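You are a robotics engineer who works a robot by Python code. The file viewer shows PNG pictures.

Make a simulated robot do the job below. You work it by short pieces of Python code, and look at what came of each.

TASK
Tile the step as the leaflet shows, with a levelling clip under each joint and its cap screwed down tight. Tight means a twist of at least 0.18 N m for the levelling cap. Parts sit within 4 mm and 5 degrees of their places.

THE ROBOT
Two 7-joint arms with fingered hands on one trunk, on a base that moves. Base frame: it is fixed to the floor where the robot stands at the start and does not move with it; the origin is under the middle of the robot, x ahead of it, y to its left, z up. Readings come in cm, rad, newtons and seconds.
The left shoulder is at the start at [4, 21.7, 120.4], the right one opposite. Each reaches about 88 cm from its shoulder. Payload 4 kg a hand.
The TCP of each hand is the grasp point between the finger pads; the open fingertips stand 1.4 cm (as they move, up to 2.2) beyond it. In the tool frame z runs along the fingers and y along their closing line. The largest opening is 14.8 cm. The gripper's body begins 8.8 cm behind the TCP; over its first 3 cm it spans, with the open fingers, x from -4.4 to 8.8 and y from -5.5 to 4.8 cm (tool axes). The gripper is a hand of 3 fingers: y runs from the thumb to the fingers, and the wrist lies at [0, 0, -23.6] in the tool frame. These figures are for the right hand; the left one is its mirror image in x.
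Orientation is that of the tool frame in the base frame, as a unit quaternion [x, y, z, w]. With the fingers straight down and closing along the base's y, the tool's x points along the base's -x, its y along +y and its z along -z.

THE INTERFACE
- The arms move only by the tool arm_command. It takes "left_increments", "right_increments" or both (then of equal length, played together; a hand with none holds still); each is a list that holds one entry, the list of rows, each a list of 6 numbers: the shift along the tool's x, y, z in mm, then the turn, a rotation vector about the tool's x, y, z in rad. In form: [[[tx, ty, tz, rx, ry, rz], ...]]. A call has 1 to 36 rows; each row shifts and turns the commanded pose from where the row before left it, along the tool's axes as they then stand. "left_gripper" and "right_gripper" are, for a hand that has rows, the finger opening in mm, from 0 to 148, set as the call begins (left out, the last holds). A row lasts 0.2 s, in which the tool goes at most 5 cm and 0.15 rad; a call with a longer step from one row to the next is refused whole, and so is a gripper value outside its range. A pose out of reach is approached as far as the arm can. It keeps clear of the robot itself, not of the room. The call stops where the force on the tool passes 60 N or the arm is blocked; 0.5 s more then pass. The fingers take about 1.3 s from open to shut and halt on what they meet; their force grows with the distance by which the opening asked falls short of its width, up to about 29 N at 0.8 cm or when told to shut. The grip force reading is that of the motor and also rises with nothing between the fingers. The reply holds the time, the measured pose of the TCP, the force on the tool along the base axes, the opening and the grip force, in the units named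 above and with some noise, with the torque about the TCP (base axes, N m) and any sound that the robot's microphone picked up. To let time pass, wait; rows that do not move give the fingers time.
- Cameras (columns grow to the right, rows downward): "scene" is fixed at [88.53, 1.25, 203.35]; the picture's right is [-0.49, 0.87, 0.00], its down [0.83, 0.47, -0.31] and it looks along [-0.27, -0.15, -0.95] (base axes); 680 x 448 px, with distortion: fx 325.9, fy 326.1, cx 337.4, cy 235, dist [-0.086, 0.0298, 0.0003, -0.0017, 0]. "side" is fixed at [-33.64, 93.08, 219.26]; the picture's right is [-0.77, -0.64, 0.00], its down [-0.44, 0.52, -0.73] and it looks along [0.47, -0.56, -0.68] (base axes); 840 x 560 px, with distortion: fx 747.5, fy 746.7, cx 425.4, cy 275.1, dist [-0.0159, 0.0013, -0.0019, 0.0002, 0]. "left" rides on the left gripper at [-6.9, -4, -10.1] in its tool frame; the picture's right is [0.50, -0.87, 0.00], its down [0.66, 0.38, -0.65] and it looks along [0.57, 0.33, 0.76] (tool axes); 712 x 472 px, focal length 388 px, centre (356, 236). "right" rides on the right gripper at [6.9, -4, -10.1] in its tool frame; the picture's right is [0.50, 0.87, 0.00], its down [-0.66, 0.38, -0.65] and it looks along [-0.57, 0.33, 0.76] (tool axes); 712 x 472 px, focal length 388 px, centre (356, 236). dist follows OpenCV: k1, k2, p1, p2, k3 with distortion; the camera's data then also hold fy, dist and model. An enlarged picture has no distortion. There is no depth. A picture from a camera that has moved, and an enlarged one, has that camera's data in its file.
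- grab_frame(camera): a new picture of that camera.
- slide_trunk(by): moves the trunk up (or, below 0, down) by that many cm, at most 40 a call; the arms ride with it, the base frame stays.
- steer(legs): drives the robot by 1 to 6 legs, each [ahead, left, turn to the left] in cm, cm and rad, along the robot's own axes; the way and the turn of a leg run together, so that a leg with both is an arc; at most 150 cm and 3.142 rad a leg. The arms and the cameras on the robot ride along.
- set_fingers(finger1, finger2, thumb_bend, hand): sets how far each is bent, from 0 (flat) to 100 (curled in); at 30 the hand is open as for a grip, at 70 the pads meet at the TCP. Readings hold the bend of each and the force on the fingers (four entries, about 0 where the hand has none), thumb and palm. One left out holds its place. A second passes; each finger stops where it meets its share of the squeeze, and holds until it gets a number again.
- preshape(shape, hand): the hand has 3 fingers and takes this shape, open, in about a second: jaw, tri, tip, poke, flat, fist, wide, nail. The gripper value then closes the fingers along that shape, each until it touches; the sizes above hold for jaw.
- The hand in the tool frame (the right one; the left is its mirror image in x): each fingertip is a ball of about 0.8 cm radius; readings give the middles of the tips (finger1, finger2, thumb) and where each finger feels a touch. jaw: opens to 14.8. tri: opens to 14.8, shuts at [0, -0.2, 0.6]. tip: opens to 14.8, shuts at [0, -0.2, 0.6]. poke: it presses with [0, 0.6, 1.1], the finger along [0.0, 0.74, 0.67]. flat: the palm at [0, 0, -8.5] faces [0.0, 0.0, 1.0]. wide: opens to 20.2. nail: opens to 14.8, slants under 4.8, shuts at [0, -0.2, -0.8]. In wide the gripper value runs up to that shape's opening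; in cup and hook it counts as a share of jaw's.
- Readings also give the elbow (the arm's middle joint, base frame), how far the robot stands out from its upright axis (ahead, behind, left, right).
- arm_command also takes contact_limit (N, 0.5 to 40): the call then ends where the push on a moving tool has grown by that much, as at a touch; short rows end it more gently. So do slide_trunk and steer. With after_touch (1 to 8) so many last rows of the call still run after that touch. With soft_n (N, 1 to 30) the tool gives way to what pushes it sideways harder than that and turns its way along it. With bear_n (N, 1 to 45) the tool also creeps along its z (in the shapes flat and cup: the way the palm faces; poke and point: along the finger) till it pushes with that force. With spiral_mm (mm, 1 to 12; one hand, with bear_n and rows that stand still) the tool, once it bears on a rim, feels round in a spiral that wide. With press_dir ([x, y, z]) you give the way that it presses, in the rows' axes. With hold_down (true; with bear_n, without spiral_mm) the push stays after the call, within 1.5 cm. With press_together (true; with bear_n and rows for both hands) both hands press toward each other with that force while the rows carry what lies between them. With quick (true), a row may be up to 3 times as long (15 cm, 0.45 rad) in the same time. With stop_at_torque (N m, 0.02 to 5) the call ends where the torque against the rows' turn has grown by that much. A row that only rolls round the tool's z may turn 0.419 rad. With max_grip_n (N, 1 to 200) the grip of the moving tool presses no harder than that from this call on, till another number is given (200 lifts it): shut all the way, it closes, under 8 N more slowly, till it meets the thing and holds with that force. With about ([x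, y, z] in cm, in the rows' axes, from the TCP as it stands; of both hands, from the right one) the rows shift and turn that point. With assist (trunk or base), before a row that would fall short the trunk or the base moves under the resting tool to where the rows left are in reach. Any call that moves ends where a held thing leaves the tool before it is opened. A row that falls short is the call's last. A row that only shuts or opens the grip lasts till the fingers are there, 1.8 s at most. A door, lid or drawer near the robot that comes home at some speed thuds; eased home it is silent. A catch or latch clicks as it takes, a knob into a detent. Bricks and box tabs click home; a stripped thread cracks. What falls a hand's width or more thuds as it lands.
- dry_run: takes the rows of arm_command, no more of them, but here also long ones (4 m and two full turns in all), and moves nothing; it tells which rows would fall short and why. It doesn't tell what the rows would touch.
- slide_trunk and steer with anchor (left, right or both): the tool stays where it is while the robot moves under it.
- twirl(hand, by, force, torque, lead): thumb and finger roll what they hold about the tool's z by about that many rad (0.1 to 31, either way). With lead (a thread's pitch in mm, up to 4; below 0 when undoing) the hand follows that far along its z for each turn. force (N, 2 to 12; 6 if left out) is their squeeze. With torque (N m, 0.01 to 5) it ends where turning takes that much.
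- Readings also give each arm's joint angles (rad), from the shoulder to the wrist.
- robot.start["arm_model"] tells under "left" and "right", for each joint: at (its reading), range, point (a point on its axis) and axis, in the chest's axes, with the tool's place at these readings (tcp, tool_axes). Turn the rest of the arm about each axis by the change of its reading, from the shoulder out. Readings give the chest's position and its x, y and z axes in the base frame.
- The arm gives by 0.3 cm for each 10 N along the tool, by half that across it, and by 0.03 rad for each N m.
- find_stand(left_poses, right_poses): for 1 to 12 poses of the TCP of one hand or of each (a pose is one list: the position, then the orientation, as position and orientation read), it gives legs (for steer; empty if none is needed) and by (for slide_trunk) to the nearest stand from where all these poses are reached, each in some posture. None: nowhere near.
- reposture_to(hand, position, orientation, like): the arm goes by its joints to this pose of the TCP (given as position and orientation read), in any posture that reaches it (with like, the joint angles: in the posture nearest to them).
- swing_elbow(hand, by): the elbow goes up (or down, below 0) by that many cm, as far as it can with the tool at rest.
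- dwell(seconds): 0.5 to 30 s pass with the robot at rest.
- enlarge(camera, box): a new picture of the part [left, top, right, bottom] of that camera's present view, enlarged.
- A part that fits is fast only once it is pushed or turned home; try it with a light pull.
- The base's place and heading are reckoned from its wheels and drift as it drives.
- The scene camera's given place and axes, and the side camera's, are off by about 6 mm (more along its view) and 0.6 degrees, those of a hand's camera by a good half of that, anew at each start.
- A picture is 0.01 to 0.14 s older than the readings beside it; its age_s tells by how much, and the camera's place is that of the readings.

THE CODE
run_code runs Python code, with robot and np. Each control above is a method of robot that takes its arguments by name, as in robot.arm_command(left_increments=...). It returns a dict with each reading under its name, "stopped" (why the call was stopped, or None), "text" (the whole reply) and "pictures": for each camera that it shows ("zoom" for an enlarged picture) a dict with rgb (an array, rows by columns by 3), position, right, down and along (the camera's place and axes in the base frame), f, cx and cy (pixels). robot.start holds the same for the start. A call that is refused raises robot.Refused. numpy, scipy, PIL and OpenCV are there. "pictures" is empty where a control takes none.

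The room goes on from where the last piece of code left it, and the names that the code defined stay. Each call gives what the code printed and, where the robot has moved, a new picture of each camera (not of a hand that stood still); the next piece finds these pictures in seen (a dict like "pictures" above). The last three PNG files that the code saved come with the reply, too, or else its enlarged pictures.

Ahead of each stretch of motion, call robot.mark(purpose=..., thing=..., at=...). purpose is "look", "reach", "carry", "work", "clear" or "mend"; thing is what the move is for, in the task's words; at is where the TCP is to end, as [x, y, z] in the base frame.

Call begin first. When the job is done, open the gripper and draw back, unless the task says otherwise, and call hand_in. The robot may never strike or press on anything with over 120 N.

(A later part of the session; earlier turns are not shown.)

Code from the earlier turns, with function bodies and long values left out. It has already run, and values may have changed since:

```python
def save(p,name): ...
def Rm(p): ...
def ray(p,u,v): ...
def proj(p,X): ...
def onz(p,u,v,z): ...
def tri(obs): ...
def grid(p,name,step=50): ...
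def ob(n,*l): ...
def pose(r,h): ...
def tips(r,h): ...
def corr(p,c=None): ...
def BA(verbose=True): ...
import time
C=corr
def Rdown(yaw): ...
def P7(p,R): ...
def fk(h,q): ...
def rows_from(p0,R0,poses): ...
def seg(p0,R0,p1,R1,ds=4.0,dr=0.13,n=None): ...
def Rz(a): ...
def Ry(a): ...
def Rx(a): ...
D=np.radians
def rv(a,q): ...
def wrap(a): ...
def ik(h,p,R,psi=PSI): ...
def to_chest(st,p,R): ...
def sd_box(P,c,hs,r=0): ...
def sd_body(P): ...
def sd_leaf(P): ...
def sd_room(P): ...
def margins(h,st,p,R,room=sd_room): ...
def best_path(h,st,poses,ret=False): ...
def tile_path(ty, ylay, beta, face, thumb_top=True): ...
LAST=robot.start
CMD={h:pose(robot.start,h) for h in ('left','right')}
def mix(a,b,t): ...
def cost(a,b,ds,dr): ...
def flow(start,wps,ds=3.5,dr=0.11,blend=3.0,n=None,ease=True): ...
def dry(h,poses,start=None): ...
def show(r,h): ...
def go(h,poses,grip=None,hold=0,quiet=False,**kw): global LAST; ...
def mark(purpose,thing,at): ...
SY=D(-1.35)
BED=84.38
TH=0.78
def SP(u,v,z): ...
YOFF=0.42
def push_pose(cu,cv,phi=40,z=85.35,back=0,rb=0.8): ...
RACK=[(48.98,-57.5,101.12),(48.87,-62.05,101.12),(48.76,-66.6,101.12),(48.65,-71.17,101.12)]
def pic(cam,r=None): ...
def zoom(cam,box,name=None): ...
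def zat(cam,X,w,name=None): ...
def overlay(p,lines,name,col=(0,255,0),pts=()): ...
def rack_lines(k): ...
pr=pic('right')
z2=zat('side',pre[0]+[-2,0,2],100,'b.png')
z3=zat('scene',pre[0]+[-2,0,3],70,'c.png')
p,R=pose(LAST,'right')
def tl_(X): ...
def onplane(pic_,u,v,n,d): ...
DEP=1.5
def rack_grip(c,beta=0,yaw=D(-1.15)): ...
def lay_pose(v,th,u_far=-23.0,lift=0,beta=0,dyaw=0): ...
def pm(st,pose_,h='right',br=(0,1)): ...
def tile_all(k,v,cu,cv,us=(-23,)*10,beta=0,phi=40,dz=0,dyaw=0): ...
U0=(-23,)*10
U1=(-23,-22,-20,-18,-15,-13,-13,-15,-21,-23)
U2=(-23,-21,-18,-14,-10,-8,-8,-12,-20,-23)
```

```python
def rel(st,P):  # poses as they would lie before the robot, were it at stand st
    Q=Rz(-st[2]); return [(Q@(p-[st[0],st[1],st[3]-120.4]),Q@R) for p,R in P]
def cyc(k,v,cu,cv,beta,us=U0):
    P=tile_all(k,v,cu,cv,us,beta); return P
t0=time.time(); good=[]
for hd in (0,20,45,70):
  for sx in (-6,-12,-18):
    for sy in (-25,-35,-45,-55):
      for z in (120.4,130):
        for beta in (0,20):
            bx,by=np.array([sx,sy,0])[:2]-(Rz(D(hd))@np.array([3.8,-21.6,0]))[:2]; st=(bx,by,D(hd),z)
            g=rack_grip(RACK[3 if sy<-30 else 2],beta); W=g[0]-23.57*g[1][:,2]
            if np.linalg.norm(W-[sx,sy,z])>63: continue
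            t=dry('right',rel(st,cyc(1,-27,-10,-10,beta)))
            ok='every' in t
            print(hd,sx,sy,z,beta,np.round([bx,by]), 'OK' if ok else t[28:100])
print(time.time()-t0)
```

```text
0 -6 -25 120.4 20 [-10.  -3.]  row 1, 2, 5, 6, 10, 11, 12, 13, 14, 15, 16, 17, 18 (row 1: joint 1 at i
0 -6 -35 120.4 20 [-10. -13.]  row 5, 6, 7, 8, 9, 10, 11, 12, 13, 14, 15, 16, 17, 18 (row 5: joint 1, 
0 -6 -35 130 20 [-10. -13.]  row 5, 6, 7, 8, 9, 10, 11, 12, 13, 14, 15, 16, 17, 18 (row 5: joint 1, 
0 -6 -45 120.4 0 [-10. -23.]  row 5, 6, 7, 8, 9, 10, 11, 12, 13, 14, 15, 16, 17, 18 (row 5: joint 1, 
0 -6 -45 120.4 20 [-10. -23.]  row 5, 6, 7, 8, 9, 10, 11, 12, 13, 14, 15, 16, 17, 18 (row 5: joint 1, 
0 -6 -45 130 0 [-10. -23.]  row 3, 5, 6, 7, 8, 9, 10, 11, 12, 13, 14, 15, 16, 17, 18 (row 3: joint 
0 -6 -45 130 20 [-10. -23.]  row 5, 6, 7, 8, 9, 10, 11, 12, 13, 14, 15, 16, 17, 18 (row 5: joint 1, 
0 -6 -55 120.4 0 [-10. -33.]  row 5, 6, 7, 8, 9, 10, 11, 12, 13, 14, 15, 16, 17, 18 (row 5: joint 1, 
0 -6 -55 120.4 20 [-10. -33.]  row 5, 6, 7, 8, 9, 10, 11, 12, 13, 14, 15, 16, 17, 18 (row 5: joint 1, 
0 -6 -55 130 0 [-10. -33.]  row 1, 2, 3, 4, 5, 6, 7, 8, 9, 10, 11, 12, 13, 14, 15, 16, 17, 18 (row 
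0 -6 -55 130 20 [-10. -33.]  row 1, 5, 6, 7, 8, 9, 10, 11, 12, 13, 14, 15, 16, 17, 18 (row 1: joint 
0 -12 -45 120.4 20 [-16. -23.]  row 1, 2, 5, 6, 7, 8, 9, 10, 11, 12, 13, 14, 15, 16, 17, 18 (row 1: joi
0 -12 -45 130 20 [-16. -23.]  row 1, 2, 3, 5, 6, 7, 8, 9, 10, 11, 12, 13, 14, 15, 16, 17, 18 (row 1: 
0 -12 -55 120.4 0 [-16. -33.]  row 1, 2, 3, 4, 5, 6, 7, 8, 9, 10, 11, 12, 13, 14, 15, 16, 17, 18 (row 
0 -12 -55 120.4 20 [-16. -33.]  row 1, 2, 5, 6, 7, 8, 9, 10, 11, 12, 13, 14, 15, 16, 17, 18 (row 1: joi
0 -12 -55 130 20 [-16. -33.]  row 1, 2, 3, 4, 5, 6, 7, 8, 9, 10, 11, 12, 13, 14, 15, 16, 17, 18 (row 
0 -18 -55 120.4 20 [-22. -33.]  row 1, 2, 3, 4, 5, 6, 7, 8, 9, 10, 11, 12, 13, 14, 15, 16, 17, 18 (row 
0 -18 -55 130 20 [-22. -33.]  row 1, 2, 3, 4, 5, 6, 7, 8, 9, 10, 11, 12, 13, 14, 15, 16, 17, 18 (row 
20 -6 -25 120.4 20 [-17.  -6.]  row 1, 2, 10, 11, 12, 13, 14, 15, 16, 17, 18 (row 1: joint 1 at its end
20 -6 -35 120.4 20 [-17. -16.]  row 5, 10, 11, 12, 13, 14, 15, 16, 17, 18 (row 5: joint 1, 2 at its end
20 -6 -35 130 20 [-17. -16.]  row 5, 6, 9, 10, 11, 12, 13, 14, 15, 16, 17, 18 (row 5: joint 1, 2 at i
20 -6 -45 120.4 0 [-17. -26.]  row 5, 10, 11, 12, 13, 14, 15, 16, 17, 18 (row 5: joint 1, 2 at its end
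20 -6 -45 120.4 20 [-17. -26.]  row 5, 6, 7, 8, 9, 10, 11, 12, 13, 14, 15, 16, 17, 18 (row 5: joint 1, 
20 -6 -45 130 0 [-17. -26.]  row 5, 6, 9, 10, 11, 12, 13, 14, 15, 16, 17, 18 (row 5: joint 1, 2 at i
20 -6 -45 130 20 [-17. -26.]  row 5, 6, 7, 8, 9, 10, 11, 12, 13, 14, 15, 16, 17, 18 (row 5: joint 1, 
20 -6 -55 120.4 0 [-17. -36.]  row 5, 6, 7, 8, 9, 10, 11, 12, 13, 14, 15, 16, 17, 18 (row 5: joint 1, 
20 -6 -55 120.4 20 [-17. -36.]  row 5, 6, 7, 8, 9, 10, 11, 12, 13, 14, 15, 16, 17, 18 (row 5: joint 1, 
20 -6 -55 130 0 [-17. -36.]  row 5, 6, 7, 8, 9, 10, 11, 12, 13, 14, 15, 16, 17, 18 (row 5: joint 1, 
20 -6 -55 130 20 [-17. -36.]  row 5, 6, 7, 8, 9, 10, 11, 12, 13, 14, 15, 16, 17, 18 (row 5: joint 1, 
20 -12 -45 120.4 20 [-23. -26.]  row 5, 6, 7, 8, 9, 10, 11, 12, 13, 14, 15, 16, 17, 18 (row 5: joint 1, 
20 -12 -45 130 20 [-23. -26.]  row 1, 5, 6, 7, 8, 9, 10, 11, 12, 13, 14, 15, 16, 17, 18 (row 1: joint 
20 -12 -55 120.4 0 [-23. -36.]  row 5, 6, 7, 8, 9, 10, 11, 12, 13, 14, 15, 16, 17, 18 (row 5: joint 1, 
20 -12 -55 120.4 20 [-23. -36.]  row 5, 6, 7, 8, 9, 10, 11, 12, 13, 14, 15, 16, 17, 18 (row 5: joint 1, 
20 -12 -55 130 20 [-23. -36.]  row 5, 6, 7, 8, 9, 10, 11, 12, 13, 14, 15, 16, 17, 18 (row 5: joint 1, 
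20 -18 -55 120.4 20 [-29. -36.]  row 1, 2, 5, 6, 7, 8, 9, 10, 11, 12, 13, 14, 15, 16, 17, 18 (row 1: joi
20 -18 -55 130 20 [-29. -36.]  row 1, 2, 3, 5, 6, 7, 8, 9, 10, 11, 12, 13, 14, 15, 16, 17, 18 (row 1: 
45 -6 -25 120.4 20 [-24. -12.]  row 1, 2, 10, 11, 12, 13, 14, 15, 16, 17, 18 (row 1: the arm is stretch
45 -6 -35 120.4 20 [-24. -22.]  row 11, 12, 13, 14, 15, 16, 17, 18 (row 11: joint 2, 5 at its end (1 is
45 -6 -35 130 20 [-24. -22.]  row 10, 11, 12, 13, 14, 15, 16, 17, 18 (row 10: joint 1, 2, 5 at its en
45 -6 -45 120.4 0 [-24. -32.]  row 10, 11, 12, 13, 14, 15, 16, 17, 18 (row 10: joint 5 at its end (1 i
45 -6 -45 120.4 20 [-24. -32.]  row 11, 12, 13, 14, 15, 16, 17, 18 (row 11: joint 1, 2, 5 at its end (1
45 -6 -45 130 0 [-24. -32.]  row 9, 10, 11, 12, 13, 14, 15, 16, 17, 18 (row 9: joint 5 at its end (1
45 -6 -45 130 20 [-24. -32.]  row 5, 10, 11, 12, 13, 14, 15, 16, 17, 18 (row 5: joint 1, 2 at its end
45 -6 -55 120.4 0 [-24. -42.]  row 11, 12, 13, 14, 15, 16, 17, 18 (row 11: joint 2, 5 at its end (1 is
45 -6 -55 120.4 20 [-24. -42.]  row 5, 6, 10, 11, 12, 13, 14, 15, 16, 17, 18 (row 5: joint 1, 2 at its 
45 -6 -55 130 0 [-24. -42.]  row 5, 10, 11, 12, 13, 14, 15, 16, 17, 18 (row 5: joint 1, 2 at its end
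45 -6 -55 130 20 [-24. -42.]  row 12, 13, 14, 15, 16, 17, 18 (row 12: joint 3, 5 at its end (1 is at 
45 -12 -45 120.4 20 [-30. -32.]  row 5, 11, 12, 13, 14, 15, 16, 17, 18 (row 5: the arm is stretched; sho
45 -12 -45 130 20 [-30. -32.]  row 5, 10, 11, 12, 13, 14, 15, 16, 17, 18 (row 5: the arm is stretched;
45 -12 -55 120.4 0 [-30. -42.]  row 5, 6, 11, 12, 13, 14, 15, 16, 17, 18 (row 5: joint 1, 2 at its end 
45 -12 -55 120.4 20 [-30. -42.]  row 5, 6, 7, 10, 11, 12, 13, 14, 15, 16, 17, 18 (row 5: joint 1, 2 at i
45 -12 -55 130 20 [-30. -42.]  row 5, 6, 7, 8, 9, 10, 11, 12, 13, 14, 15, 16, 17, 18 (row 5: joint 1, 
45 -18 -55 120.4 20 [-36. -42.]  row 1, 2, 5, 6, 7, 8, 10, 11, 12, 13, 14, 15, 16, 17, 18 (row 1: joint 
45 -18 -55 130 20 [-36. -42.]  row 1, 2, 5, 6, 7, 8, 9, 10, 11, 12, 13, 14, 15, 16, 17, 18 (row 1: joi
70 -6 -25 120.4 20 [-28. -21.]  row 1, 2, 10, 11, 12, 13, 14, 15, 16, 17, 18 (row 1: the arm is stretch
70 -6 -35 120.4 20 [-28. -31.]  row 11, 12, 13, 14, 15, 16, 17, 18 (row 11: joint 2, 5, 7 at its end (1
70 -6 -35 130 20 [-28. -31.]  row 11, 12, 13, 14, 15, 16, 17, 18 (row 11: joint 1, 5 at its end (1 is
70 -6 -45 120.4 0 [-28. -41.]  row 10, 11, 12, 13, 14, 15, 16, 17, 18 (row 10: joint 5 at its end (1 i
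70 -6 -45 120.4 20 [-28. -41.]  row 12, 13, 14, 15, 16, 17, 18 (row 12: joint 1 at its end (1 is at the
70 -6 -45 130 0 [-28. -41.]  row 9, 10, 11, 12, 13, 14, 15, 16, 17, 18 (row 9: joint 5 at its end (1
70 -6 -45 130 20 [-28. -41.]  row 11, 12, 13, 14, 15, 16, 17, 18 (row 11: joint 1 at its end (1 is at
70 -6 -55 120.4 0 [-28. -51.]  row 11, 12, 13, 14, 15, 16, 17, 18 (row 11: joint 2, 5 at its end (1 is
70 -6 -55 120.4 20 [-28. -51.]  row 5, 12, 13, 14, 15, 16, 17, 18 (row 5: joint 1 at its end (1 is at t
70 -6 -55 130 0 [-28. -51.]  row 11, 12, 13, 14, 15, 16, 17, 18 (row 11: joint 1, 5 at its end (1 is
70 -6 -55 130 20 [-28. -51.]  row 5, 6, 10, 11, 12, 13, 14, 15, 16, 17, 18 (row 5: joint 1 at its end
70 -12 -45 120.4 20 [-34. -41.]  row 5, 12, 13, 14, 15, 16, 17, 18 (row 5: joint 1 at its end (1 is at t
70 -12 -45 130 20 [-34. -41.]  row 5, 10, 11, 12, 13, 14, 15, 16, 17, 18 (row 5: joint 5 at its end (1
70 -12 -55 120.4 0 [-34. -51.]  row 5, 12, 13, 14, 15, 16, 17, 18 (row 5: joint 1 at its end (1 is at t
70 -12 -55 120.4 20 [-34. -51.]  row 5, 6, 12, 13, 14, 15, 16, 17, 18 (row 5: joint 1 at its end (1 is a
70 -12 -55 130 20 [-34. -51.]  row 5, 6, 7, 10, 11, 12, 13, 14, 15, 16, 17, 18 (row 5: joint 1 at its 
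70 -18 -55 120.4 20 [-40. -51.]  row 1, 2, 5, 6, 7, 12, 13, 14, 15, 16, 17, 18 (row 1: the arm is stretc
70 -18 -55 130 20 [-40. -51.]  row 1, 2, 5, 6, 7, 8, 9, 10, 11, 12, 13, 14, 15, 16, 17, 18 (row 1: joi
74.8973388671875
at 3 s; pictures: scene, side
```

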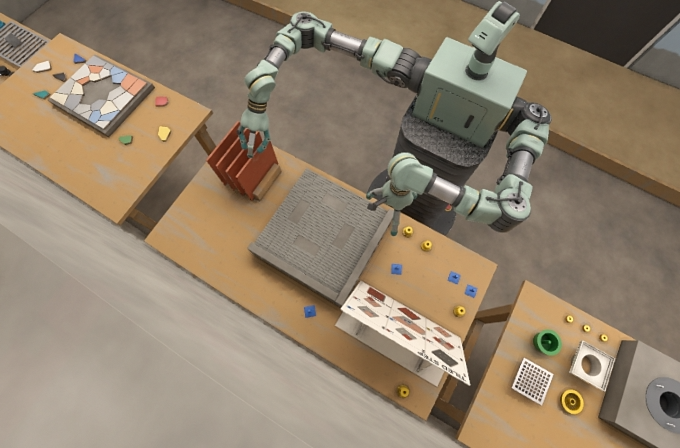

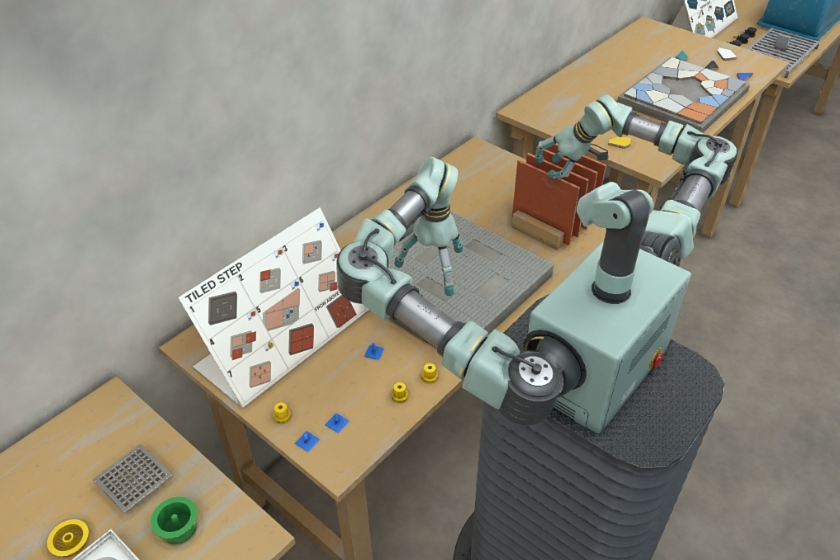

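```python
THS=(0,10,20,30,40,50,60,70,80,90)
def tile_all(k,v,cu,cv,dl,us=U0,beta=0,phi=40,dz=0):
    g=rack_grip(RACK[k],beta); pre=(g[0]+[0,0,6],g[1]); up=(g[0]+[0,0,5],g[1])
    P=[(pre[0]+[0,0,2],Rdown(D(180))),pre,g,up,lay_pose(v,0,us[0],lift=1.5,beta=beta,dyaw=dl[0])]+[lay_pose(v,t,u,beta=beta,dyaw=d) for t,u,d in zip(THS[1:],us[1:],dl[1:])]
    e=P[-1]; P.append((e[0]-5*e[1][:,2],e[1])); P+=[push_pose(-33,v,phi,87,1.5),push_pose(-33,v,phi),push_pose(cu,cv,phi)]
    return [(p-[0,0,dz],R) for p,R in P]
DL={'a':(45,45,45,45,45,42,36,27,15,0),'b':(60,58,55,52,48,44,38,30,20,10),'c':(35,35,35,35,35,33,30,24,14,0),'d':(70,66,62,57,52,46,38,28,16,0),'e':(45,)*6+(42,38,34,30)}
for nm,dl in DL.items():
    for v in (-22,-27,-33):
        print(nm,v,dry('right',tile_all(0,v,-10,-10,dl))[:150])
```

```text
a -22 every row is in reach
a -27 every row is in reach
a -33 every row is in reach
b -22 every row is in reach
b -27 every row is in reach
b -33 every row is in reach
c -22 every row is in reach
c -27 every row is in reach
c -33 every row is in reach
d -22 every row is in reach
d -27 every row is in reach
d -33 every row is in reach
e -22 every row is in reach
e -27 every row is in reach
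e -33 every row is in reach
at 3 s; pictures: scene, side
```

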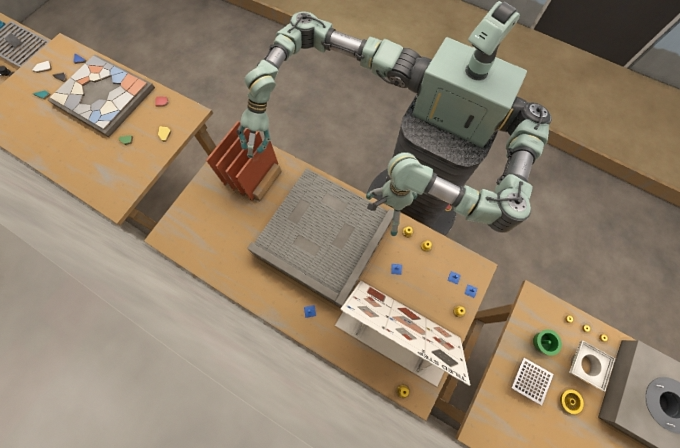

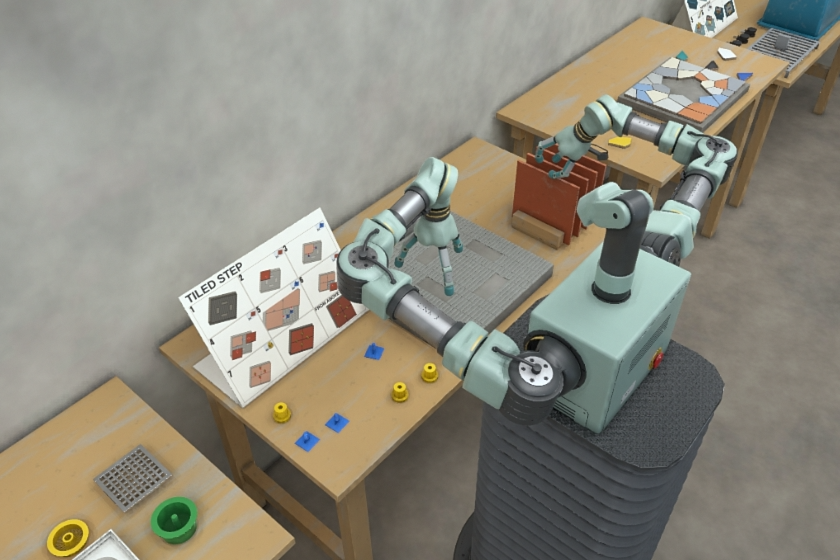

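```python
g=rack_grip(RACK[0]); pre=(g[0]+[0,0,4.2],g[1])
mark('reach','tile',g[0])
CMD['right']=pose(LAST,'right')
P=flow(CMD['right'],[(pre[0]+[0,0,1.5],Rdown(D(180)),10),pre],dr=0.14)
print(len(P),dry('right',P))
r=go('right',P,grip=35)
r2=robot.grab_frame(camera='right'); print([k for k in r2])
pp=np.array([robot.grab_frame(camera='right')['pictures']['right']['position'] for i in range(6)]); print(pp)
pr=pic('right'); overlay(pr,rack_lines(0)+rack_lines(1),'a.png',pts=tips(r,'right'))
z=zat('side',pre[0]+[0,0,2],140); overlay(z,rack_lines(0),'b.png',pts=tips(r,'right'))
z=zat('scene',pre[0]+[0,0,0],100); overlay(z,rack_lines(0),'c.png',pts=tips(r,'right'))
```

```text
25 every row is in reach
right t 8.5 stop: None 
 pos [ 49.12 -57.77 103.66] err [ 0.148  0.15  -0.16 ] rot err deg [-0.229  0.002 -0.11 ] 
 F [-0.1, 0.1, 0.2] M [0.03, -0.04, 0.01] gap 3.4 grip 0.1 ff [0.1, 0.1, 0.1, 0.0, 0.1, 0.0] 
 tips [[2.21, 1.26, 0.55], [-2.19, 1.33, 0.71], [-0.02, -2.54, 0.64]] q [-0.853, 2.173, 0.438, 1.121, -1.457, 1.571, -2.157] elbow [22.2, -50.94, 132.92] chest [0.13, -0.03, 120.44]
  right joints allow a turn about the tool's z of : [5.236, -0.698]
['stopped', 'text', 'taken', 'pictures']
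[[ 56.11 -53.92 113.82]
 [ 56.11 -53.92 113.82]
 [ 56.11 -53.92 113.82]
 [ 56.11 -53.92 113.82]
 [ 56.11 -53.92 113.82]
 [ 56.11 -53.92 113.82]]
at 8 s; pictures: scene, right, side, a.png, b.png, c.png
```

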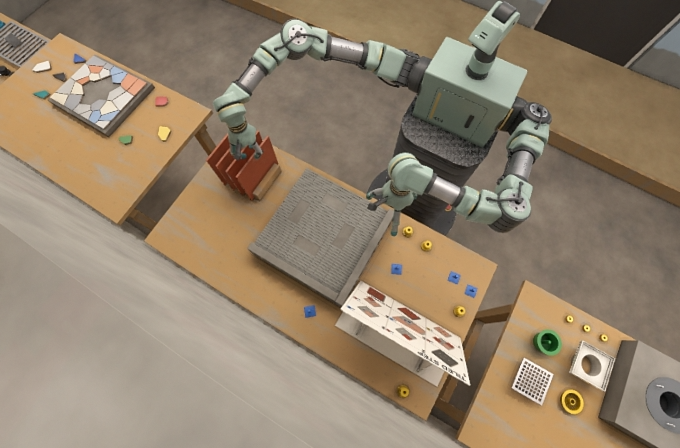

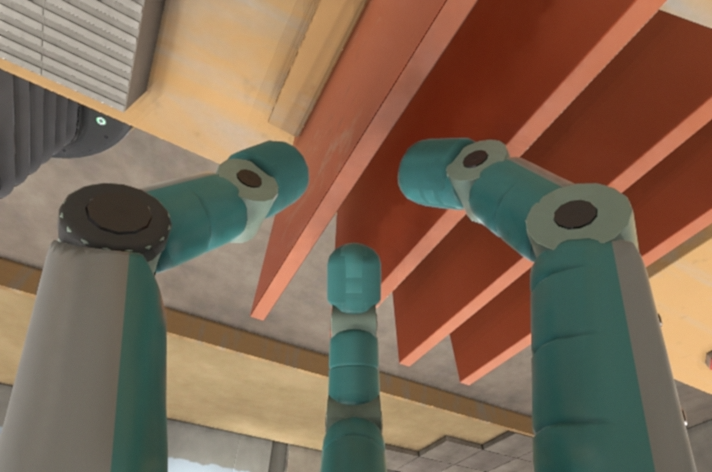

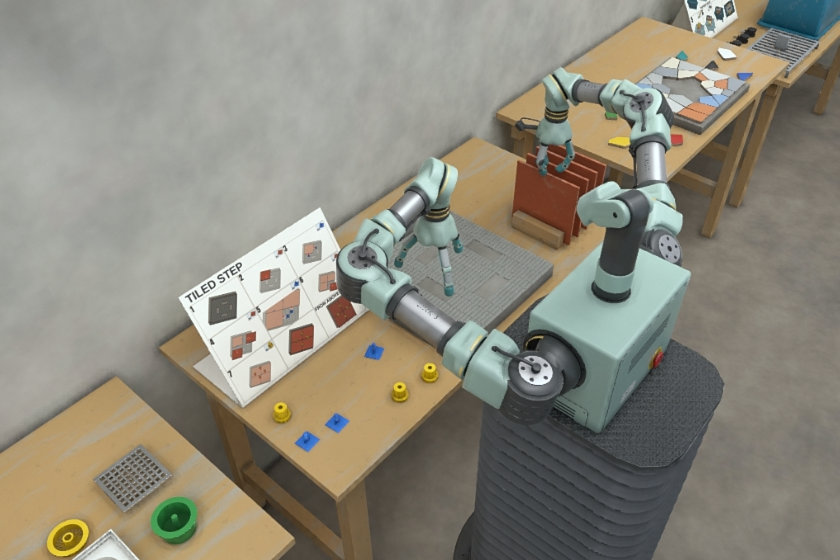

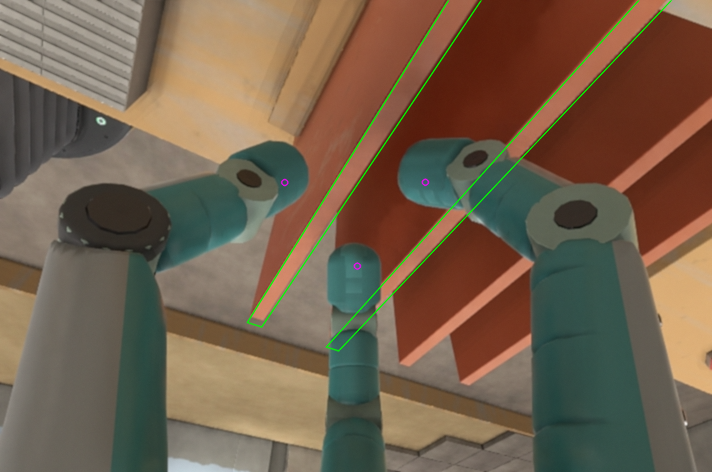

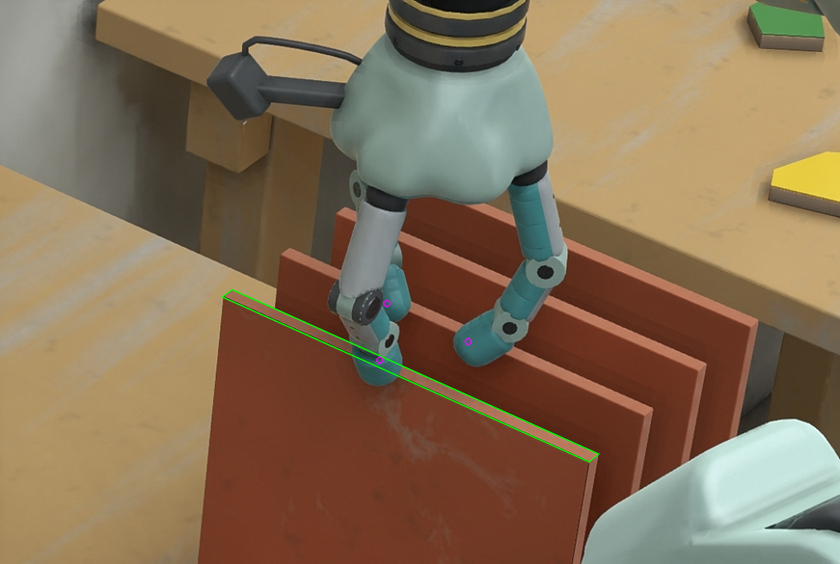

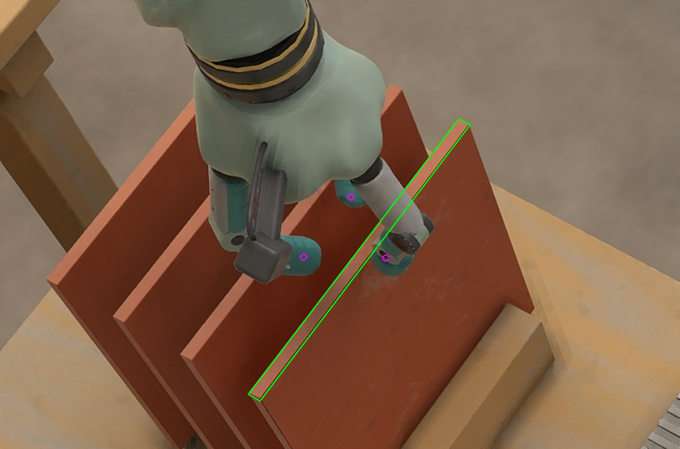

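```python
print(robot.dry_run(right_increments=[[[0.]*6]])['text'], tips(LAST,'right'))
CMD['right']=pose(LAST,'right')
r=go('right',flow(CMD['right'],[(g[0]+[0,0,2.5],g[1],1),g],ds=1.2),contact_limit=8)
if not r['stopped']:
    r=go('right',[],grip=0,hold=2)
    print(r['text'])
```

```text
every row is in reach
right fingertips at the last pose, as now bent (base frame): [[51.3, -59.2, 103.2], [46.9, -59.1, 103.2], [49.2, -55.4, 103.2]] [[ 51.302 -59.08  103.115]
 [ 46.901 -59.054 102.955]
 [ 49.156 -55.233 103.01 ]]
right t 10.6 stop: None 
 pos [ 49.08 -57.94  99.67] err [ 0.108 -0.02   0.05 ] rot err deg [ 0.343 -0.118 -0.11 ] 
 F [-0.4, -0.1, 0.3] M [0.03, 0.02, 0.06] gap 3.46 grip 0.0 ff [0.0, 0.1, 0.0, 0.1, 0.1, 0.0] 
 tips [[2.21, 1.26, 0.55], [-2.19, 1.33, 0.71], [-0.02, -2.54, 0.64]] q [-0.939, 2.138, 0.48, 1.134, -1.452, 1.494, -2.122] elbow [22.51, -51.61, 130.54] chest [0.27, -0.1, 120.37]
  right joints allow a turn about the tool's z of : [5.236, -0.873]
right t 13.2 stop: None 
 pos [ 49.12 -58.03  99.61] err [ 0.148 -0.11  -0.01 ] rot err deg [ 0.458 -0.005 -0.225] 
 F [-0.5, -0.4, -1.1] M [0.01, 0.02, 0.0] gap 1.1 grip 29.2 ff [0.0, 28.0, 0.0, 0.1, 26.3, 0.1] 
 tips [[0.68, 0.5, 0.22], [-0.27, 0.48, 0.39], [0.05, -1.37, 0.5]] q [-0.941, 2.138, 0.48, 1.133, -1.45, 1.492, -2.122] elbow [22.51, -51.61, 130.54] chest [0.29, -0.19, 120.44]
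  left_mean force : [0.02, 0.02, -0.09]
  right_mean force : [-0.29, 0.01, -0.13]
  right_touch : [None, [-0.05, 0.19, 0.41], [0.05, -0.84, 0.55]]
  right joints allow a turn about the tool's z of : [5.236, -0.873]
t: 13.2
left_position: [45.15, -4.02, 106.74]
left_orientation: [0.0, 1.0, 0.001, -0.002]
left_wrist_force: [0.2, -0.6, -1.1]
left_mean force: [0.02, 0.02, -0.09]
left_moment: [0.01, 0.04, 0.0]
left_finger_gap: 14.79
left_grip_force: 0.1
left_shape: jaw
left_bend: [30.0, 30.0, 30.0]
left_finger forces: [0.0, 0.0, 0.0, 0.0, 0.1, 0.1]
left_fingertips: [[-7.14, 4.07, 0.63], [7.17, 4.15, 0.58], [-0.03, -8.19, 0.59]]
left_joint angles: [1.747, 0.133, -1.48, 1.616, -2.087, 2.063, -0.764]
left_elbow: [39.93, 23.76, 127.11]
right_position: [49.12, -58.03, 99.61]
right_orientation: [1.0, -0.012, 0.0, -0.004]
right_wrist_force: [-0.5, -0.4, -1.1]
right_mean force: [-0.29, 0.01, -0.13]
right_moment: [0.01, 0.02, 0.0]
right_finger_gap: 1.1
right_grip_force: 29.2
right_shape: jaw
right_bend: [71.0, 71.0, 66.0]
right_finger forces: [0.0, 28.0, 0.0, 0.1, 26.3, 0.1]
right_fingertips: [[0.68, 0.5, 0.22], [-0.27, 0.48, 0.39], [0.05, -1.37, 0.5]]
right_touch: [-, [-0.05, 0.19, 0.41], [0.05, -0.84, 0.55]]
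right_joint angles: [-0.941, 2.138, 0.48, 1.133, -1.45, 1.492, -2.122]
right_elbow: [22.51, -51.61, 130.54]
right joints allow a turn about the tool's z of: [5.236, -0.873]
trunk travel left (down, up): [-37.5, 13.1]
robot x, y, heading: [-0.08, 0.1, -0.002]
stands out: [58.5, 27.6, 28.9, 64.2]
chest position: [0.29, -0.19, 120.44]
chest axes: [[1.0, 0.0, -0.0026], [0.0, 1.0, 0.0016], [0.0026, -0.0016, 1.0]]
at 13 s; pictures: scene, right, side
```

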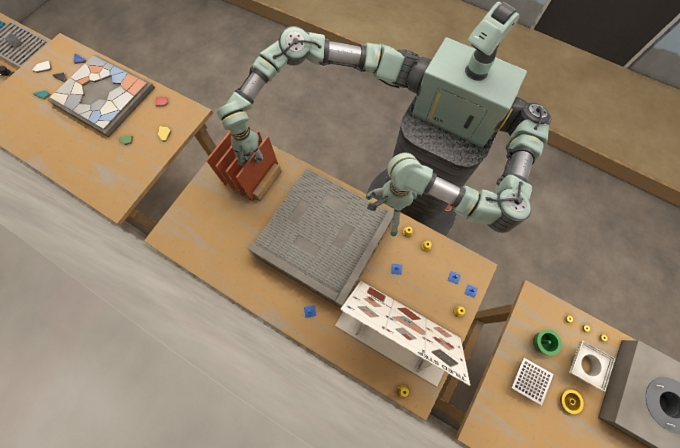

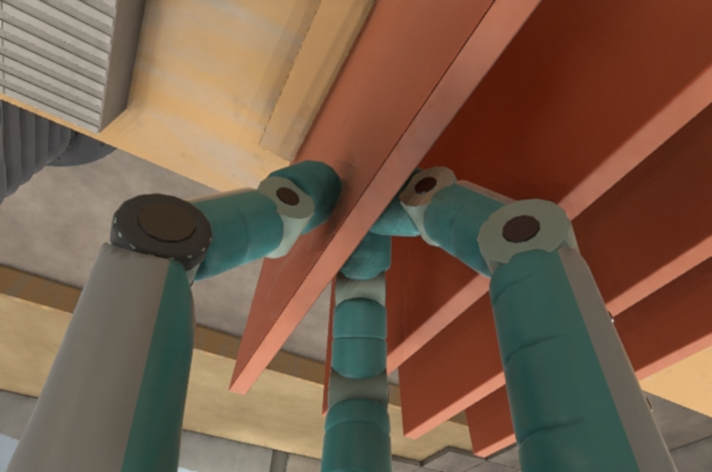

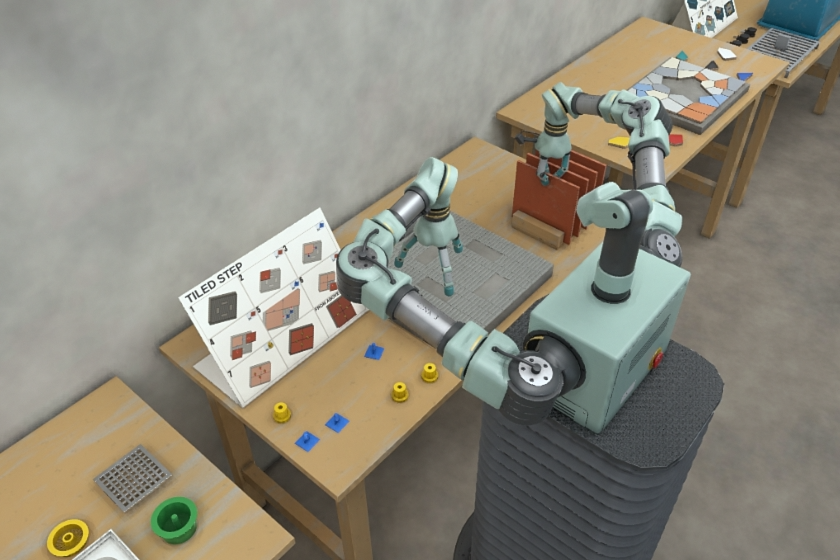

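```python
def fing(h,f1=None,f2=None,th=None,quiet=False):
    global LAST
    a={k:v for k,v in dict(finger1=f1,finger2=f2,thumb_bend=th).items() if v is not None}
    r=robot.set_fingers(hand=h,**a); LAST=r
    if not quiet: show(r,h); print(' bend',r[h+'_bend'])
    return r
r=fing('right',58,58)
p,R=CMD['right']
r=go('right',[(p+[0,0.85,0],R)])
r=fing('right',th=90)
```

```text
right t 14.9 stop: None 
 pos [ 48.82 -58.    99.76] err [-0.152 -0.08   0.14 ] rot err deg [ 0.457 -0.119 -0.11 ] 
 F [0.0, 0.3, 0.6] M [-0.02, 0.01, -0.02] gap 2.61 grip 0.3 ff [0.1, 0.0, 0.1, 0.0, 0.5, 0.1] 
 tips [[2.81, 1.72, 0.62], [-2.49, 1.81, 0.57], [0.05, -1.37, 0.5]] q [-0.939, 2.138, 0.48, 1.131, -1.45, 1.494, -2.126] elbow [22.51, -51.61, 130.54] chest [0.31, -0.12, 120.4]
  left_mean force : [0.07, -0.05, 0.16]
  right_mean force : [0.12, 0.63, -0.54]
  right_touch : [None, None, [0.04, -0.62, 0.47]]
 bend [57.0, 58.0, 66.0]
right t 15.7 stop: None 
 pos [ 48.92 -57.11  99.56] err [-0.052 -0.04  -0.06 ] rot err deg [ 0.343 -0.118 -0.11 ] 
 F [0.4, 0.3, 0.3] M [0.0, 0.04, -0.01] gap 2.6 grip 0.1 ff [0.1, 0.1, 0.1, 0.0, 0.0, 0.1] 
 tips [[2.81, 1.72, 0.62], [-2.75, 1.55, 0.57], [0.05, -1.37, 0.5]] q [-0.925, 2.136, 0.475, 1.169, -1.457, 1.482, -2.089] elbow [22.05, -51.38, 130.91] chest [0.31, -0.13, 120.4]
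  right joints allow a turn about the tool's z of : [5.061, -0.873]
right t 17.1 stop: None 
 pos [ 48.96 -57.16  99.69] err [-0.012 -0.09   0.07 ] rot err deg [ 0.23   0.112 -0.11 ] 
 F [-0.3, 2.8, -0.4] M [-0.12, -0.01, 0.01] gap 1.91 grip 27.1 ff [13.0, 13.5, 0.0, 0.1, 28.0, 0.1] 
 tips [[2.66, 2.35, 0.67], [-2.69, 2.33, 0.7], [0.02, 0.5, -0.43]] q [-0.925, 2.138, 0.475, 1.175, -1.461, 1.48, -2.082] elbow [22.05, -51.38, 130.91] chest [0.32, -0.11, 120.4]
  left_mean force : [-0.01, 0.12, -0.03]
  right_mean force : [-0.19, 1.38, 0.1]
  right_touch : [[2.7, 1.62, 0.64], [-2.71, 1.83, 0.59], [0.02, 1.03, -0.21]]
 bend [55.0, 55.0, 81.0]
at 17 s; pictures: scene, right, side
```

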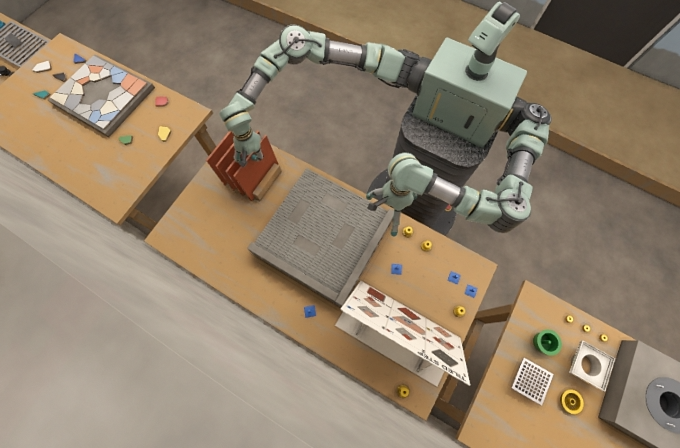

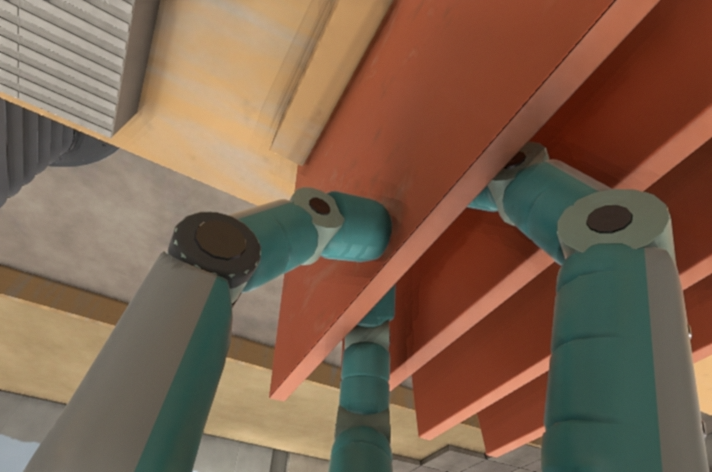

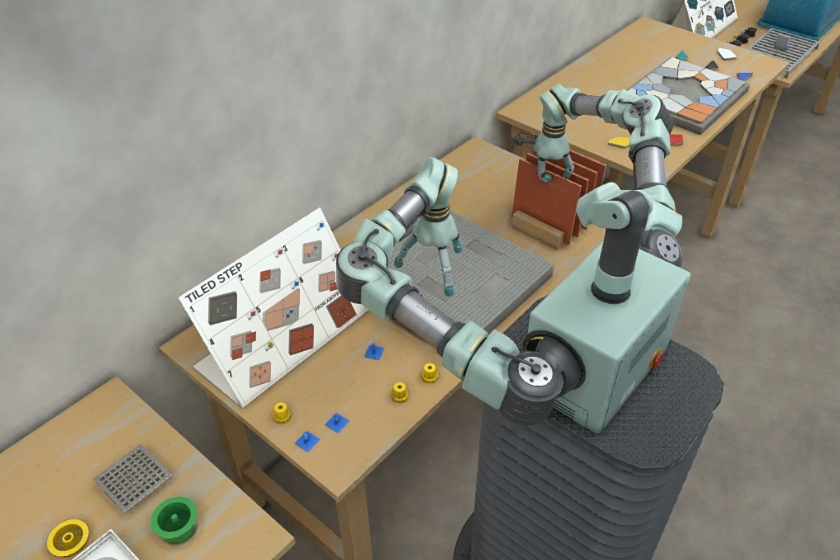

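```python
mark('carry','tile',lay_pose(-22,90)[0])
p,R=CMD['right']
r=go('right',flow(CMD['right'],[(p+[0,0.9,1.0],R,0.8),(p+[0,1.0,6.0],R)],ds=1.5),hold=2)
z1=zat('side',[49,-57,96],170,'b.png'); z2=zat('scene',[49,-57,96],113,'c.png')
```

```text
right t 19.2 stop: None 
 pos [ 48.96 -56.23 105.83] err [-0.012 -0.16   0.21 ] rot err deg [ 0.229 -0.002 -0.11 ] 
 F [0.2, -0.8, -7.6] M [0.03, 0.03, 0.01] gap 1.92 grip 32.1 ff [15.9, 16.5, 0.1, 0.0, 31.3, 0.1] 
 tips [[2.75, 2.35, 0.75], [-2.69, 2.33, 0.7], [-0.05, 0.65, -0.51]] q [-0.787, 2.187, 0.422, 1.168, -1.466, 1.613, -2.136] elbow [21.73, -50.97, 133.66] chest [0.28, -0.22, 120.32]
  left_mean force : [-0.01, 0.07, 0.07]
  right_mean force : [-0.26, -0.02, -6.65]
  right_touch : [[2.79, 1.93, 0.62], [-2.7, 1.79, 0.61], [0.0, 1.08, -0.01]]
  right joints allow a turn about the tool's z of : [5.236, -0.873]
at 19 s; pictures: scene, right, side, b.png, c.png
```

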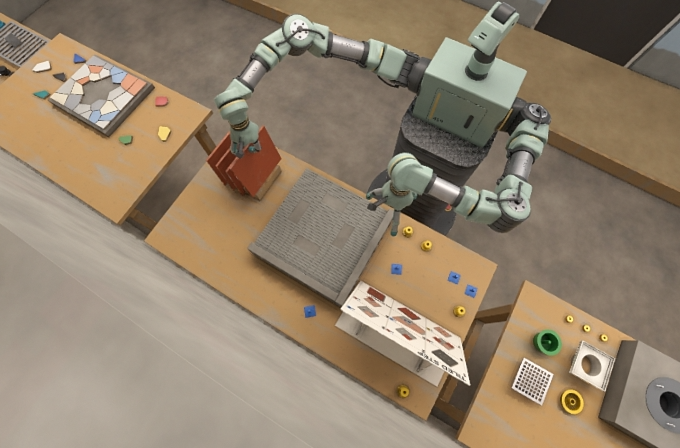

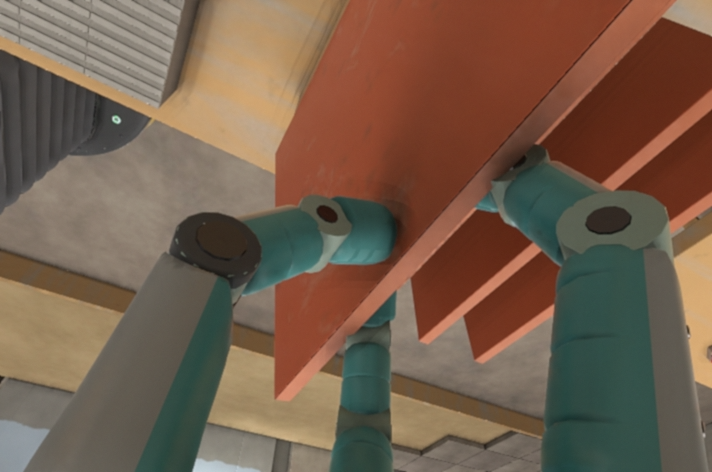

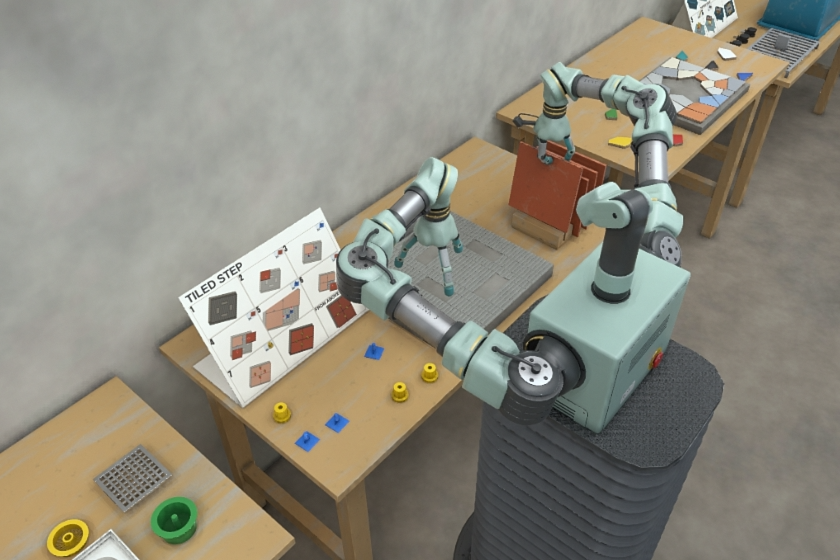

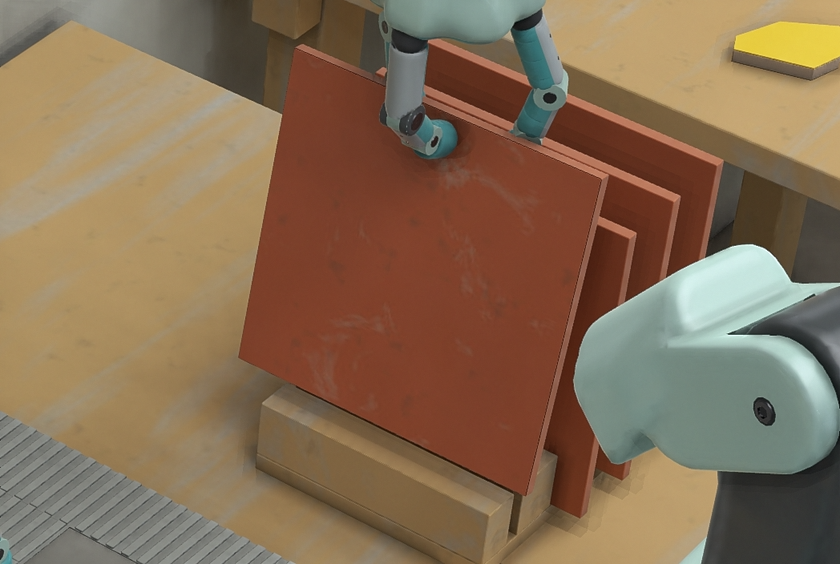

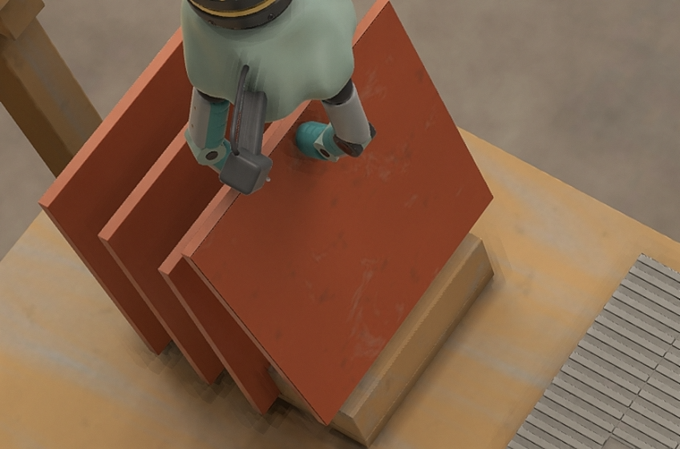

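```python
p,R=pose(LAST,'right')
cs=[tri([(C(z1),*a_),(C(z2),*b_)]) for a_,b_ in [((298,50),(191,258)),((602,181),(389,0)),((239,358),(328,424)),((523,495),(493,197))]]
for X,e in cs: print(X,e,'tool',R.T@(X-p))
print('bar top',tri([(C(z1),262,403),(C(z2),354,416)]),tri([(C(z1),490,517),(C(z2),482,240)]),'bar bottom',tri([(C(z1),257,467),(C(z2),366,447)]))
```

```text
[ 58.901 -57.955 106.794] [0.05, 0.05] tool [ 9.976  1.502 -0.971]
[ 39.054 -57.397 107.061] [0.03, 0.03] tool [-9.878  1.38  -1.237]
[ 58.769 -54.514  87.489] [0.03, 0.03] tool [ 9.77  -1.858 18.348]
[ 39.057 -54.002  87.728] [0.05, 0.05] tool [-9.949 -1.937 18.11 ]
bar top (array([ 56.832, -54.395,  85.191]), [0.04, 0.04]) (array([ 41.058, -54.265,  84.853]), [0.01, 0.01]) bar bottom (array([ 57.009, -54.774,  80.017]), [0.03, 0.03])
at 19 s; pictures: none, as the robot has not moved
```

```python
GR=dict(piv=np.array([-0.1,-1.15,18.53]),a=10.0)
def lay(v,th,dl,u=-22.6,lift=0.0,a=None):
    Rt=Rz(SY+D(dl))@Ry(-D(th))@Rdown(np.pi); R=Rt@Rx(-D(GR['a']))
    return SP(u,v,BED+lift)-R@GR['piv'],R
from scipy.interpolate import PchipInterpolator as PCH
DLF=PCH([10,20,30,40,50,60,70,80,90],[45,44,42,39,35,30,23,13,0])
def arc(v,t0,t1,n,dlf=DLF,u=lambda t:-22.6,lift=lambda t:0.15*np.clip((60-t)/50,0,1),ease=True):
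    w=np.ones(n)
    if ease: w[0]=.55; w[-1]=.35; w[-2]=.7
    ts=t0+(t1-t0)*np.cumsum(w)/w.sum(); return [lay(v,t,float(dlf(t)),u(t),lift(t)) for t in ts]
def rest(v,cu,cv,phi=40):
    e=lay(v,90,0); return [(e[0]+[-4,-1,0],e[1]),push_pose(-32.6,v,phi,87,1.5),push_pose(-32.6,v,phi),push_pose(cu,cv,phi)]
for v in (-16,-19,-22,-25):
    print(v,dry('right',[lay(v,10,45,lift=2.5),lay(v,10,45)]+arc(v,10,90,16)+rest(v,-10,-10))[:160])
```

```text
-16 right hand would fall short: row 13, 14, 15, 16, 17, 18, 19, 20 (row 13: joint 4 at its end (1 is at the shoulder); short by 2.1 cm and 0.122 rad; another postu
-19 every row is in reach
-22 every row is in reach
-25 every row is in reach
at 19 s; pictures: scene, side
```

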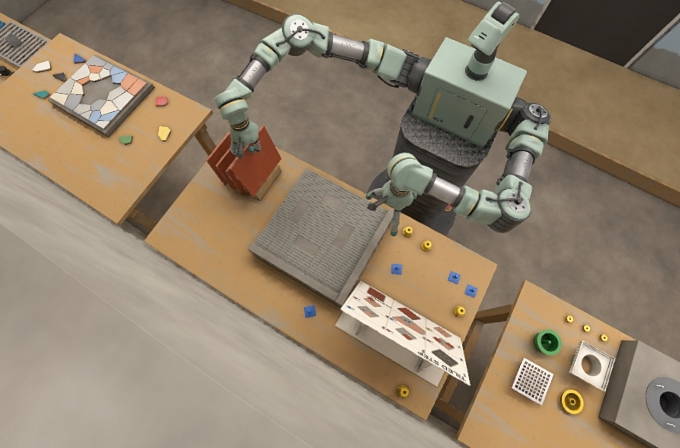

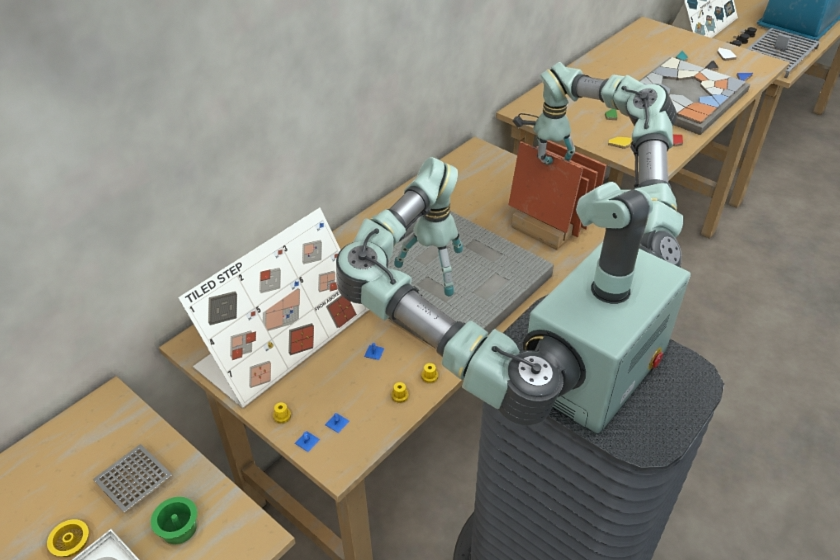

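```python
V=-22
p,R=CMD['right']; m=lay(V,10,45,lift=2.6)
P=flow(CMD['right'],[(m[0],m[1],4),lay(V,10,45,lift=0.8)],ds=2.6,dr=0.08)
r=go('right',P)
r=go('right',flow(CMD['right'],[lay(V,10,45,lift=-0.4)],ds=0.2,ease=False),contact_limit=2.0)
p,R=pose(r,'right'); print('pivot',p+R@GR['piv'])
z1=zat('side',[50,-30,93],170,'b.png'); z2=zat('scene',[50,-30,93],113,'c.png')
```

```text
right t 22.3 stop: None 
 pos [ 51.38 -29.39 104.06] err [-0.025 -0.062  0.35 ] rot err deg [0.256 0.015 0.043] 
 F [-0.2, -0.4, -5.5] M [0.0, 0.0, -0.01] gap 1.92 grip 26.7 ff [13.2, 13.9, 0.1, 0.0, 26.0, 0.0] 
 tips [[2.67, 2.33, 0.72], [-2.69, 2.33, 0.7], [0.12, 0.65, -0.34]] q [-0.876, 2.48, 0.66, 1.662, -1.408, 1.347, -0.511] elbow [28.43, -42.62, 137.49] chest [0.35, -0.03, 120.31]
  right_touch : [[2.67, 1.78, 0.55], [-2.7, 1.81, 0.64], [-0.09, 1.08, 0.19]]
  right joints allow a turn about the tool's z of : [3.491, -2.443]
right t 24.4 stop: stopped in row 7 (right hand): the force on the tool changed by as much as was asked; the commanded pose now lies on the row's line, as far along as the tool got 
 pos [ 51.31 -29.34 102.95] err [-0.095 -0.012  0.44 ] rot err deg [0.256 0.015 0.043] 
 F [0.6, 0.8, -6.4] M [0.01, 0.03, 0.03] gap 1.87 grip 30.6 ff [14.8, 15.6, 0.0, 0.1, 29.5, 0.0] 
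 tips [[2.67, 2.33, 0.72], [-2.69, 2.33, 0.7], [0.12, 0.65, -0.34]] q [-0.892, 2.48, 0.654, 1.669, -1.412, 1.325, -0.496] elbow [28.77, -42.65, 137.77] chest [0.37, -0.03, 120.31]
  right_touch : [[2.71, 1.75, 0.59], [-2.64, 1.8, 0.62], [-0.01, 1.15, 0.03]]
  right joints allow a turn about the tool's z of : [3.491, -2.443]
  stopped in row 7 (right hand) : the force on the tool changed by as much as was asked; the commanded pose now lies on the row's line, as far along as the tool got
pivot [ 52.067 -28.391  84.424]
at 24 s; pictures: scene, right, side, b.png, c.png
```

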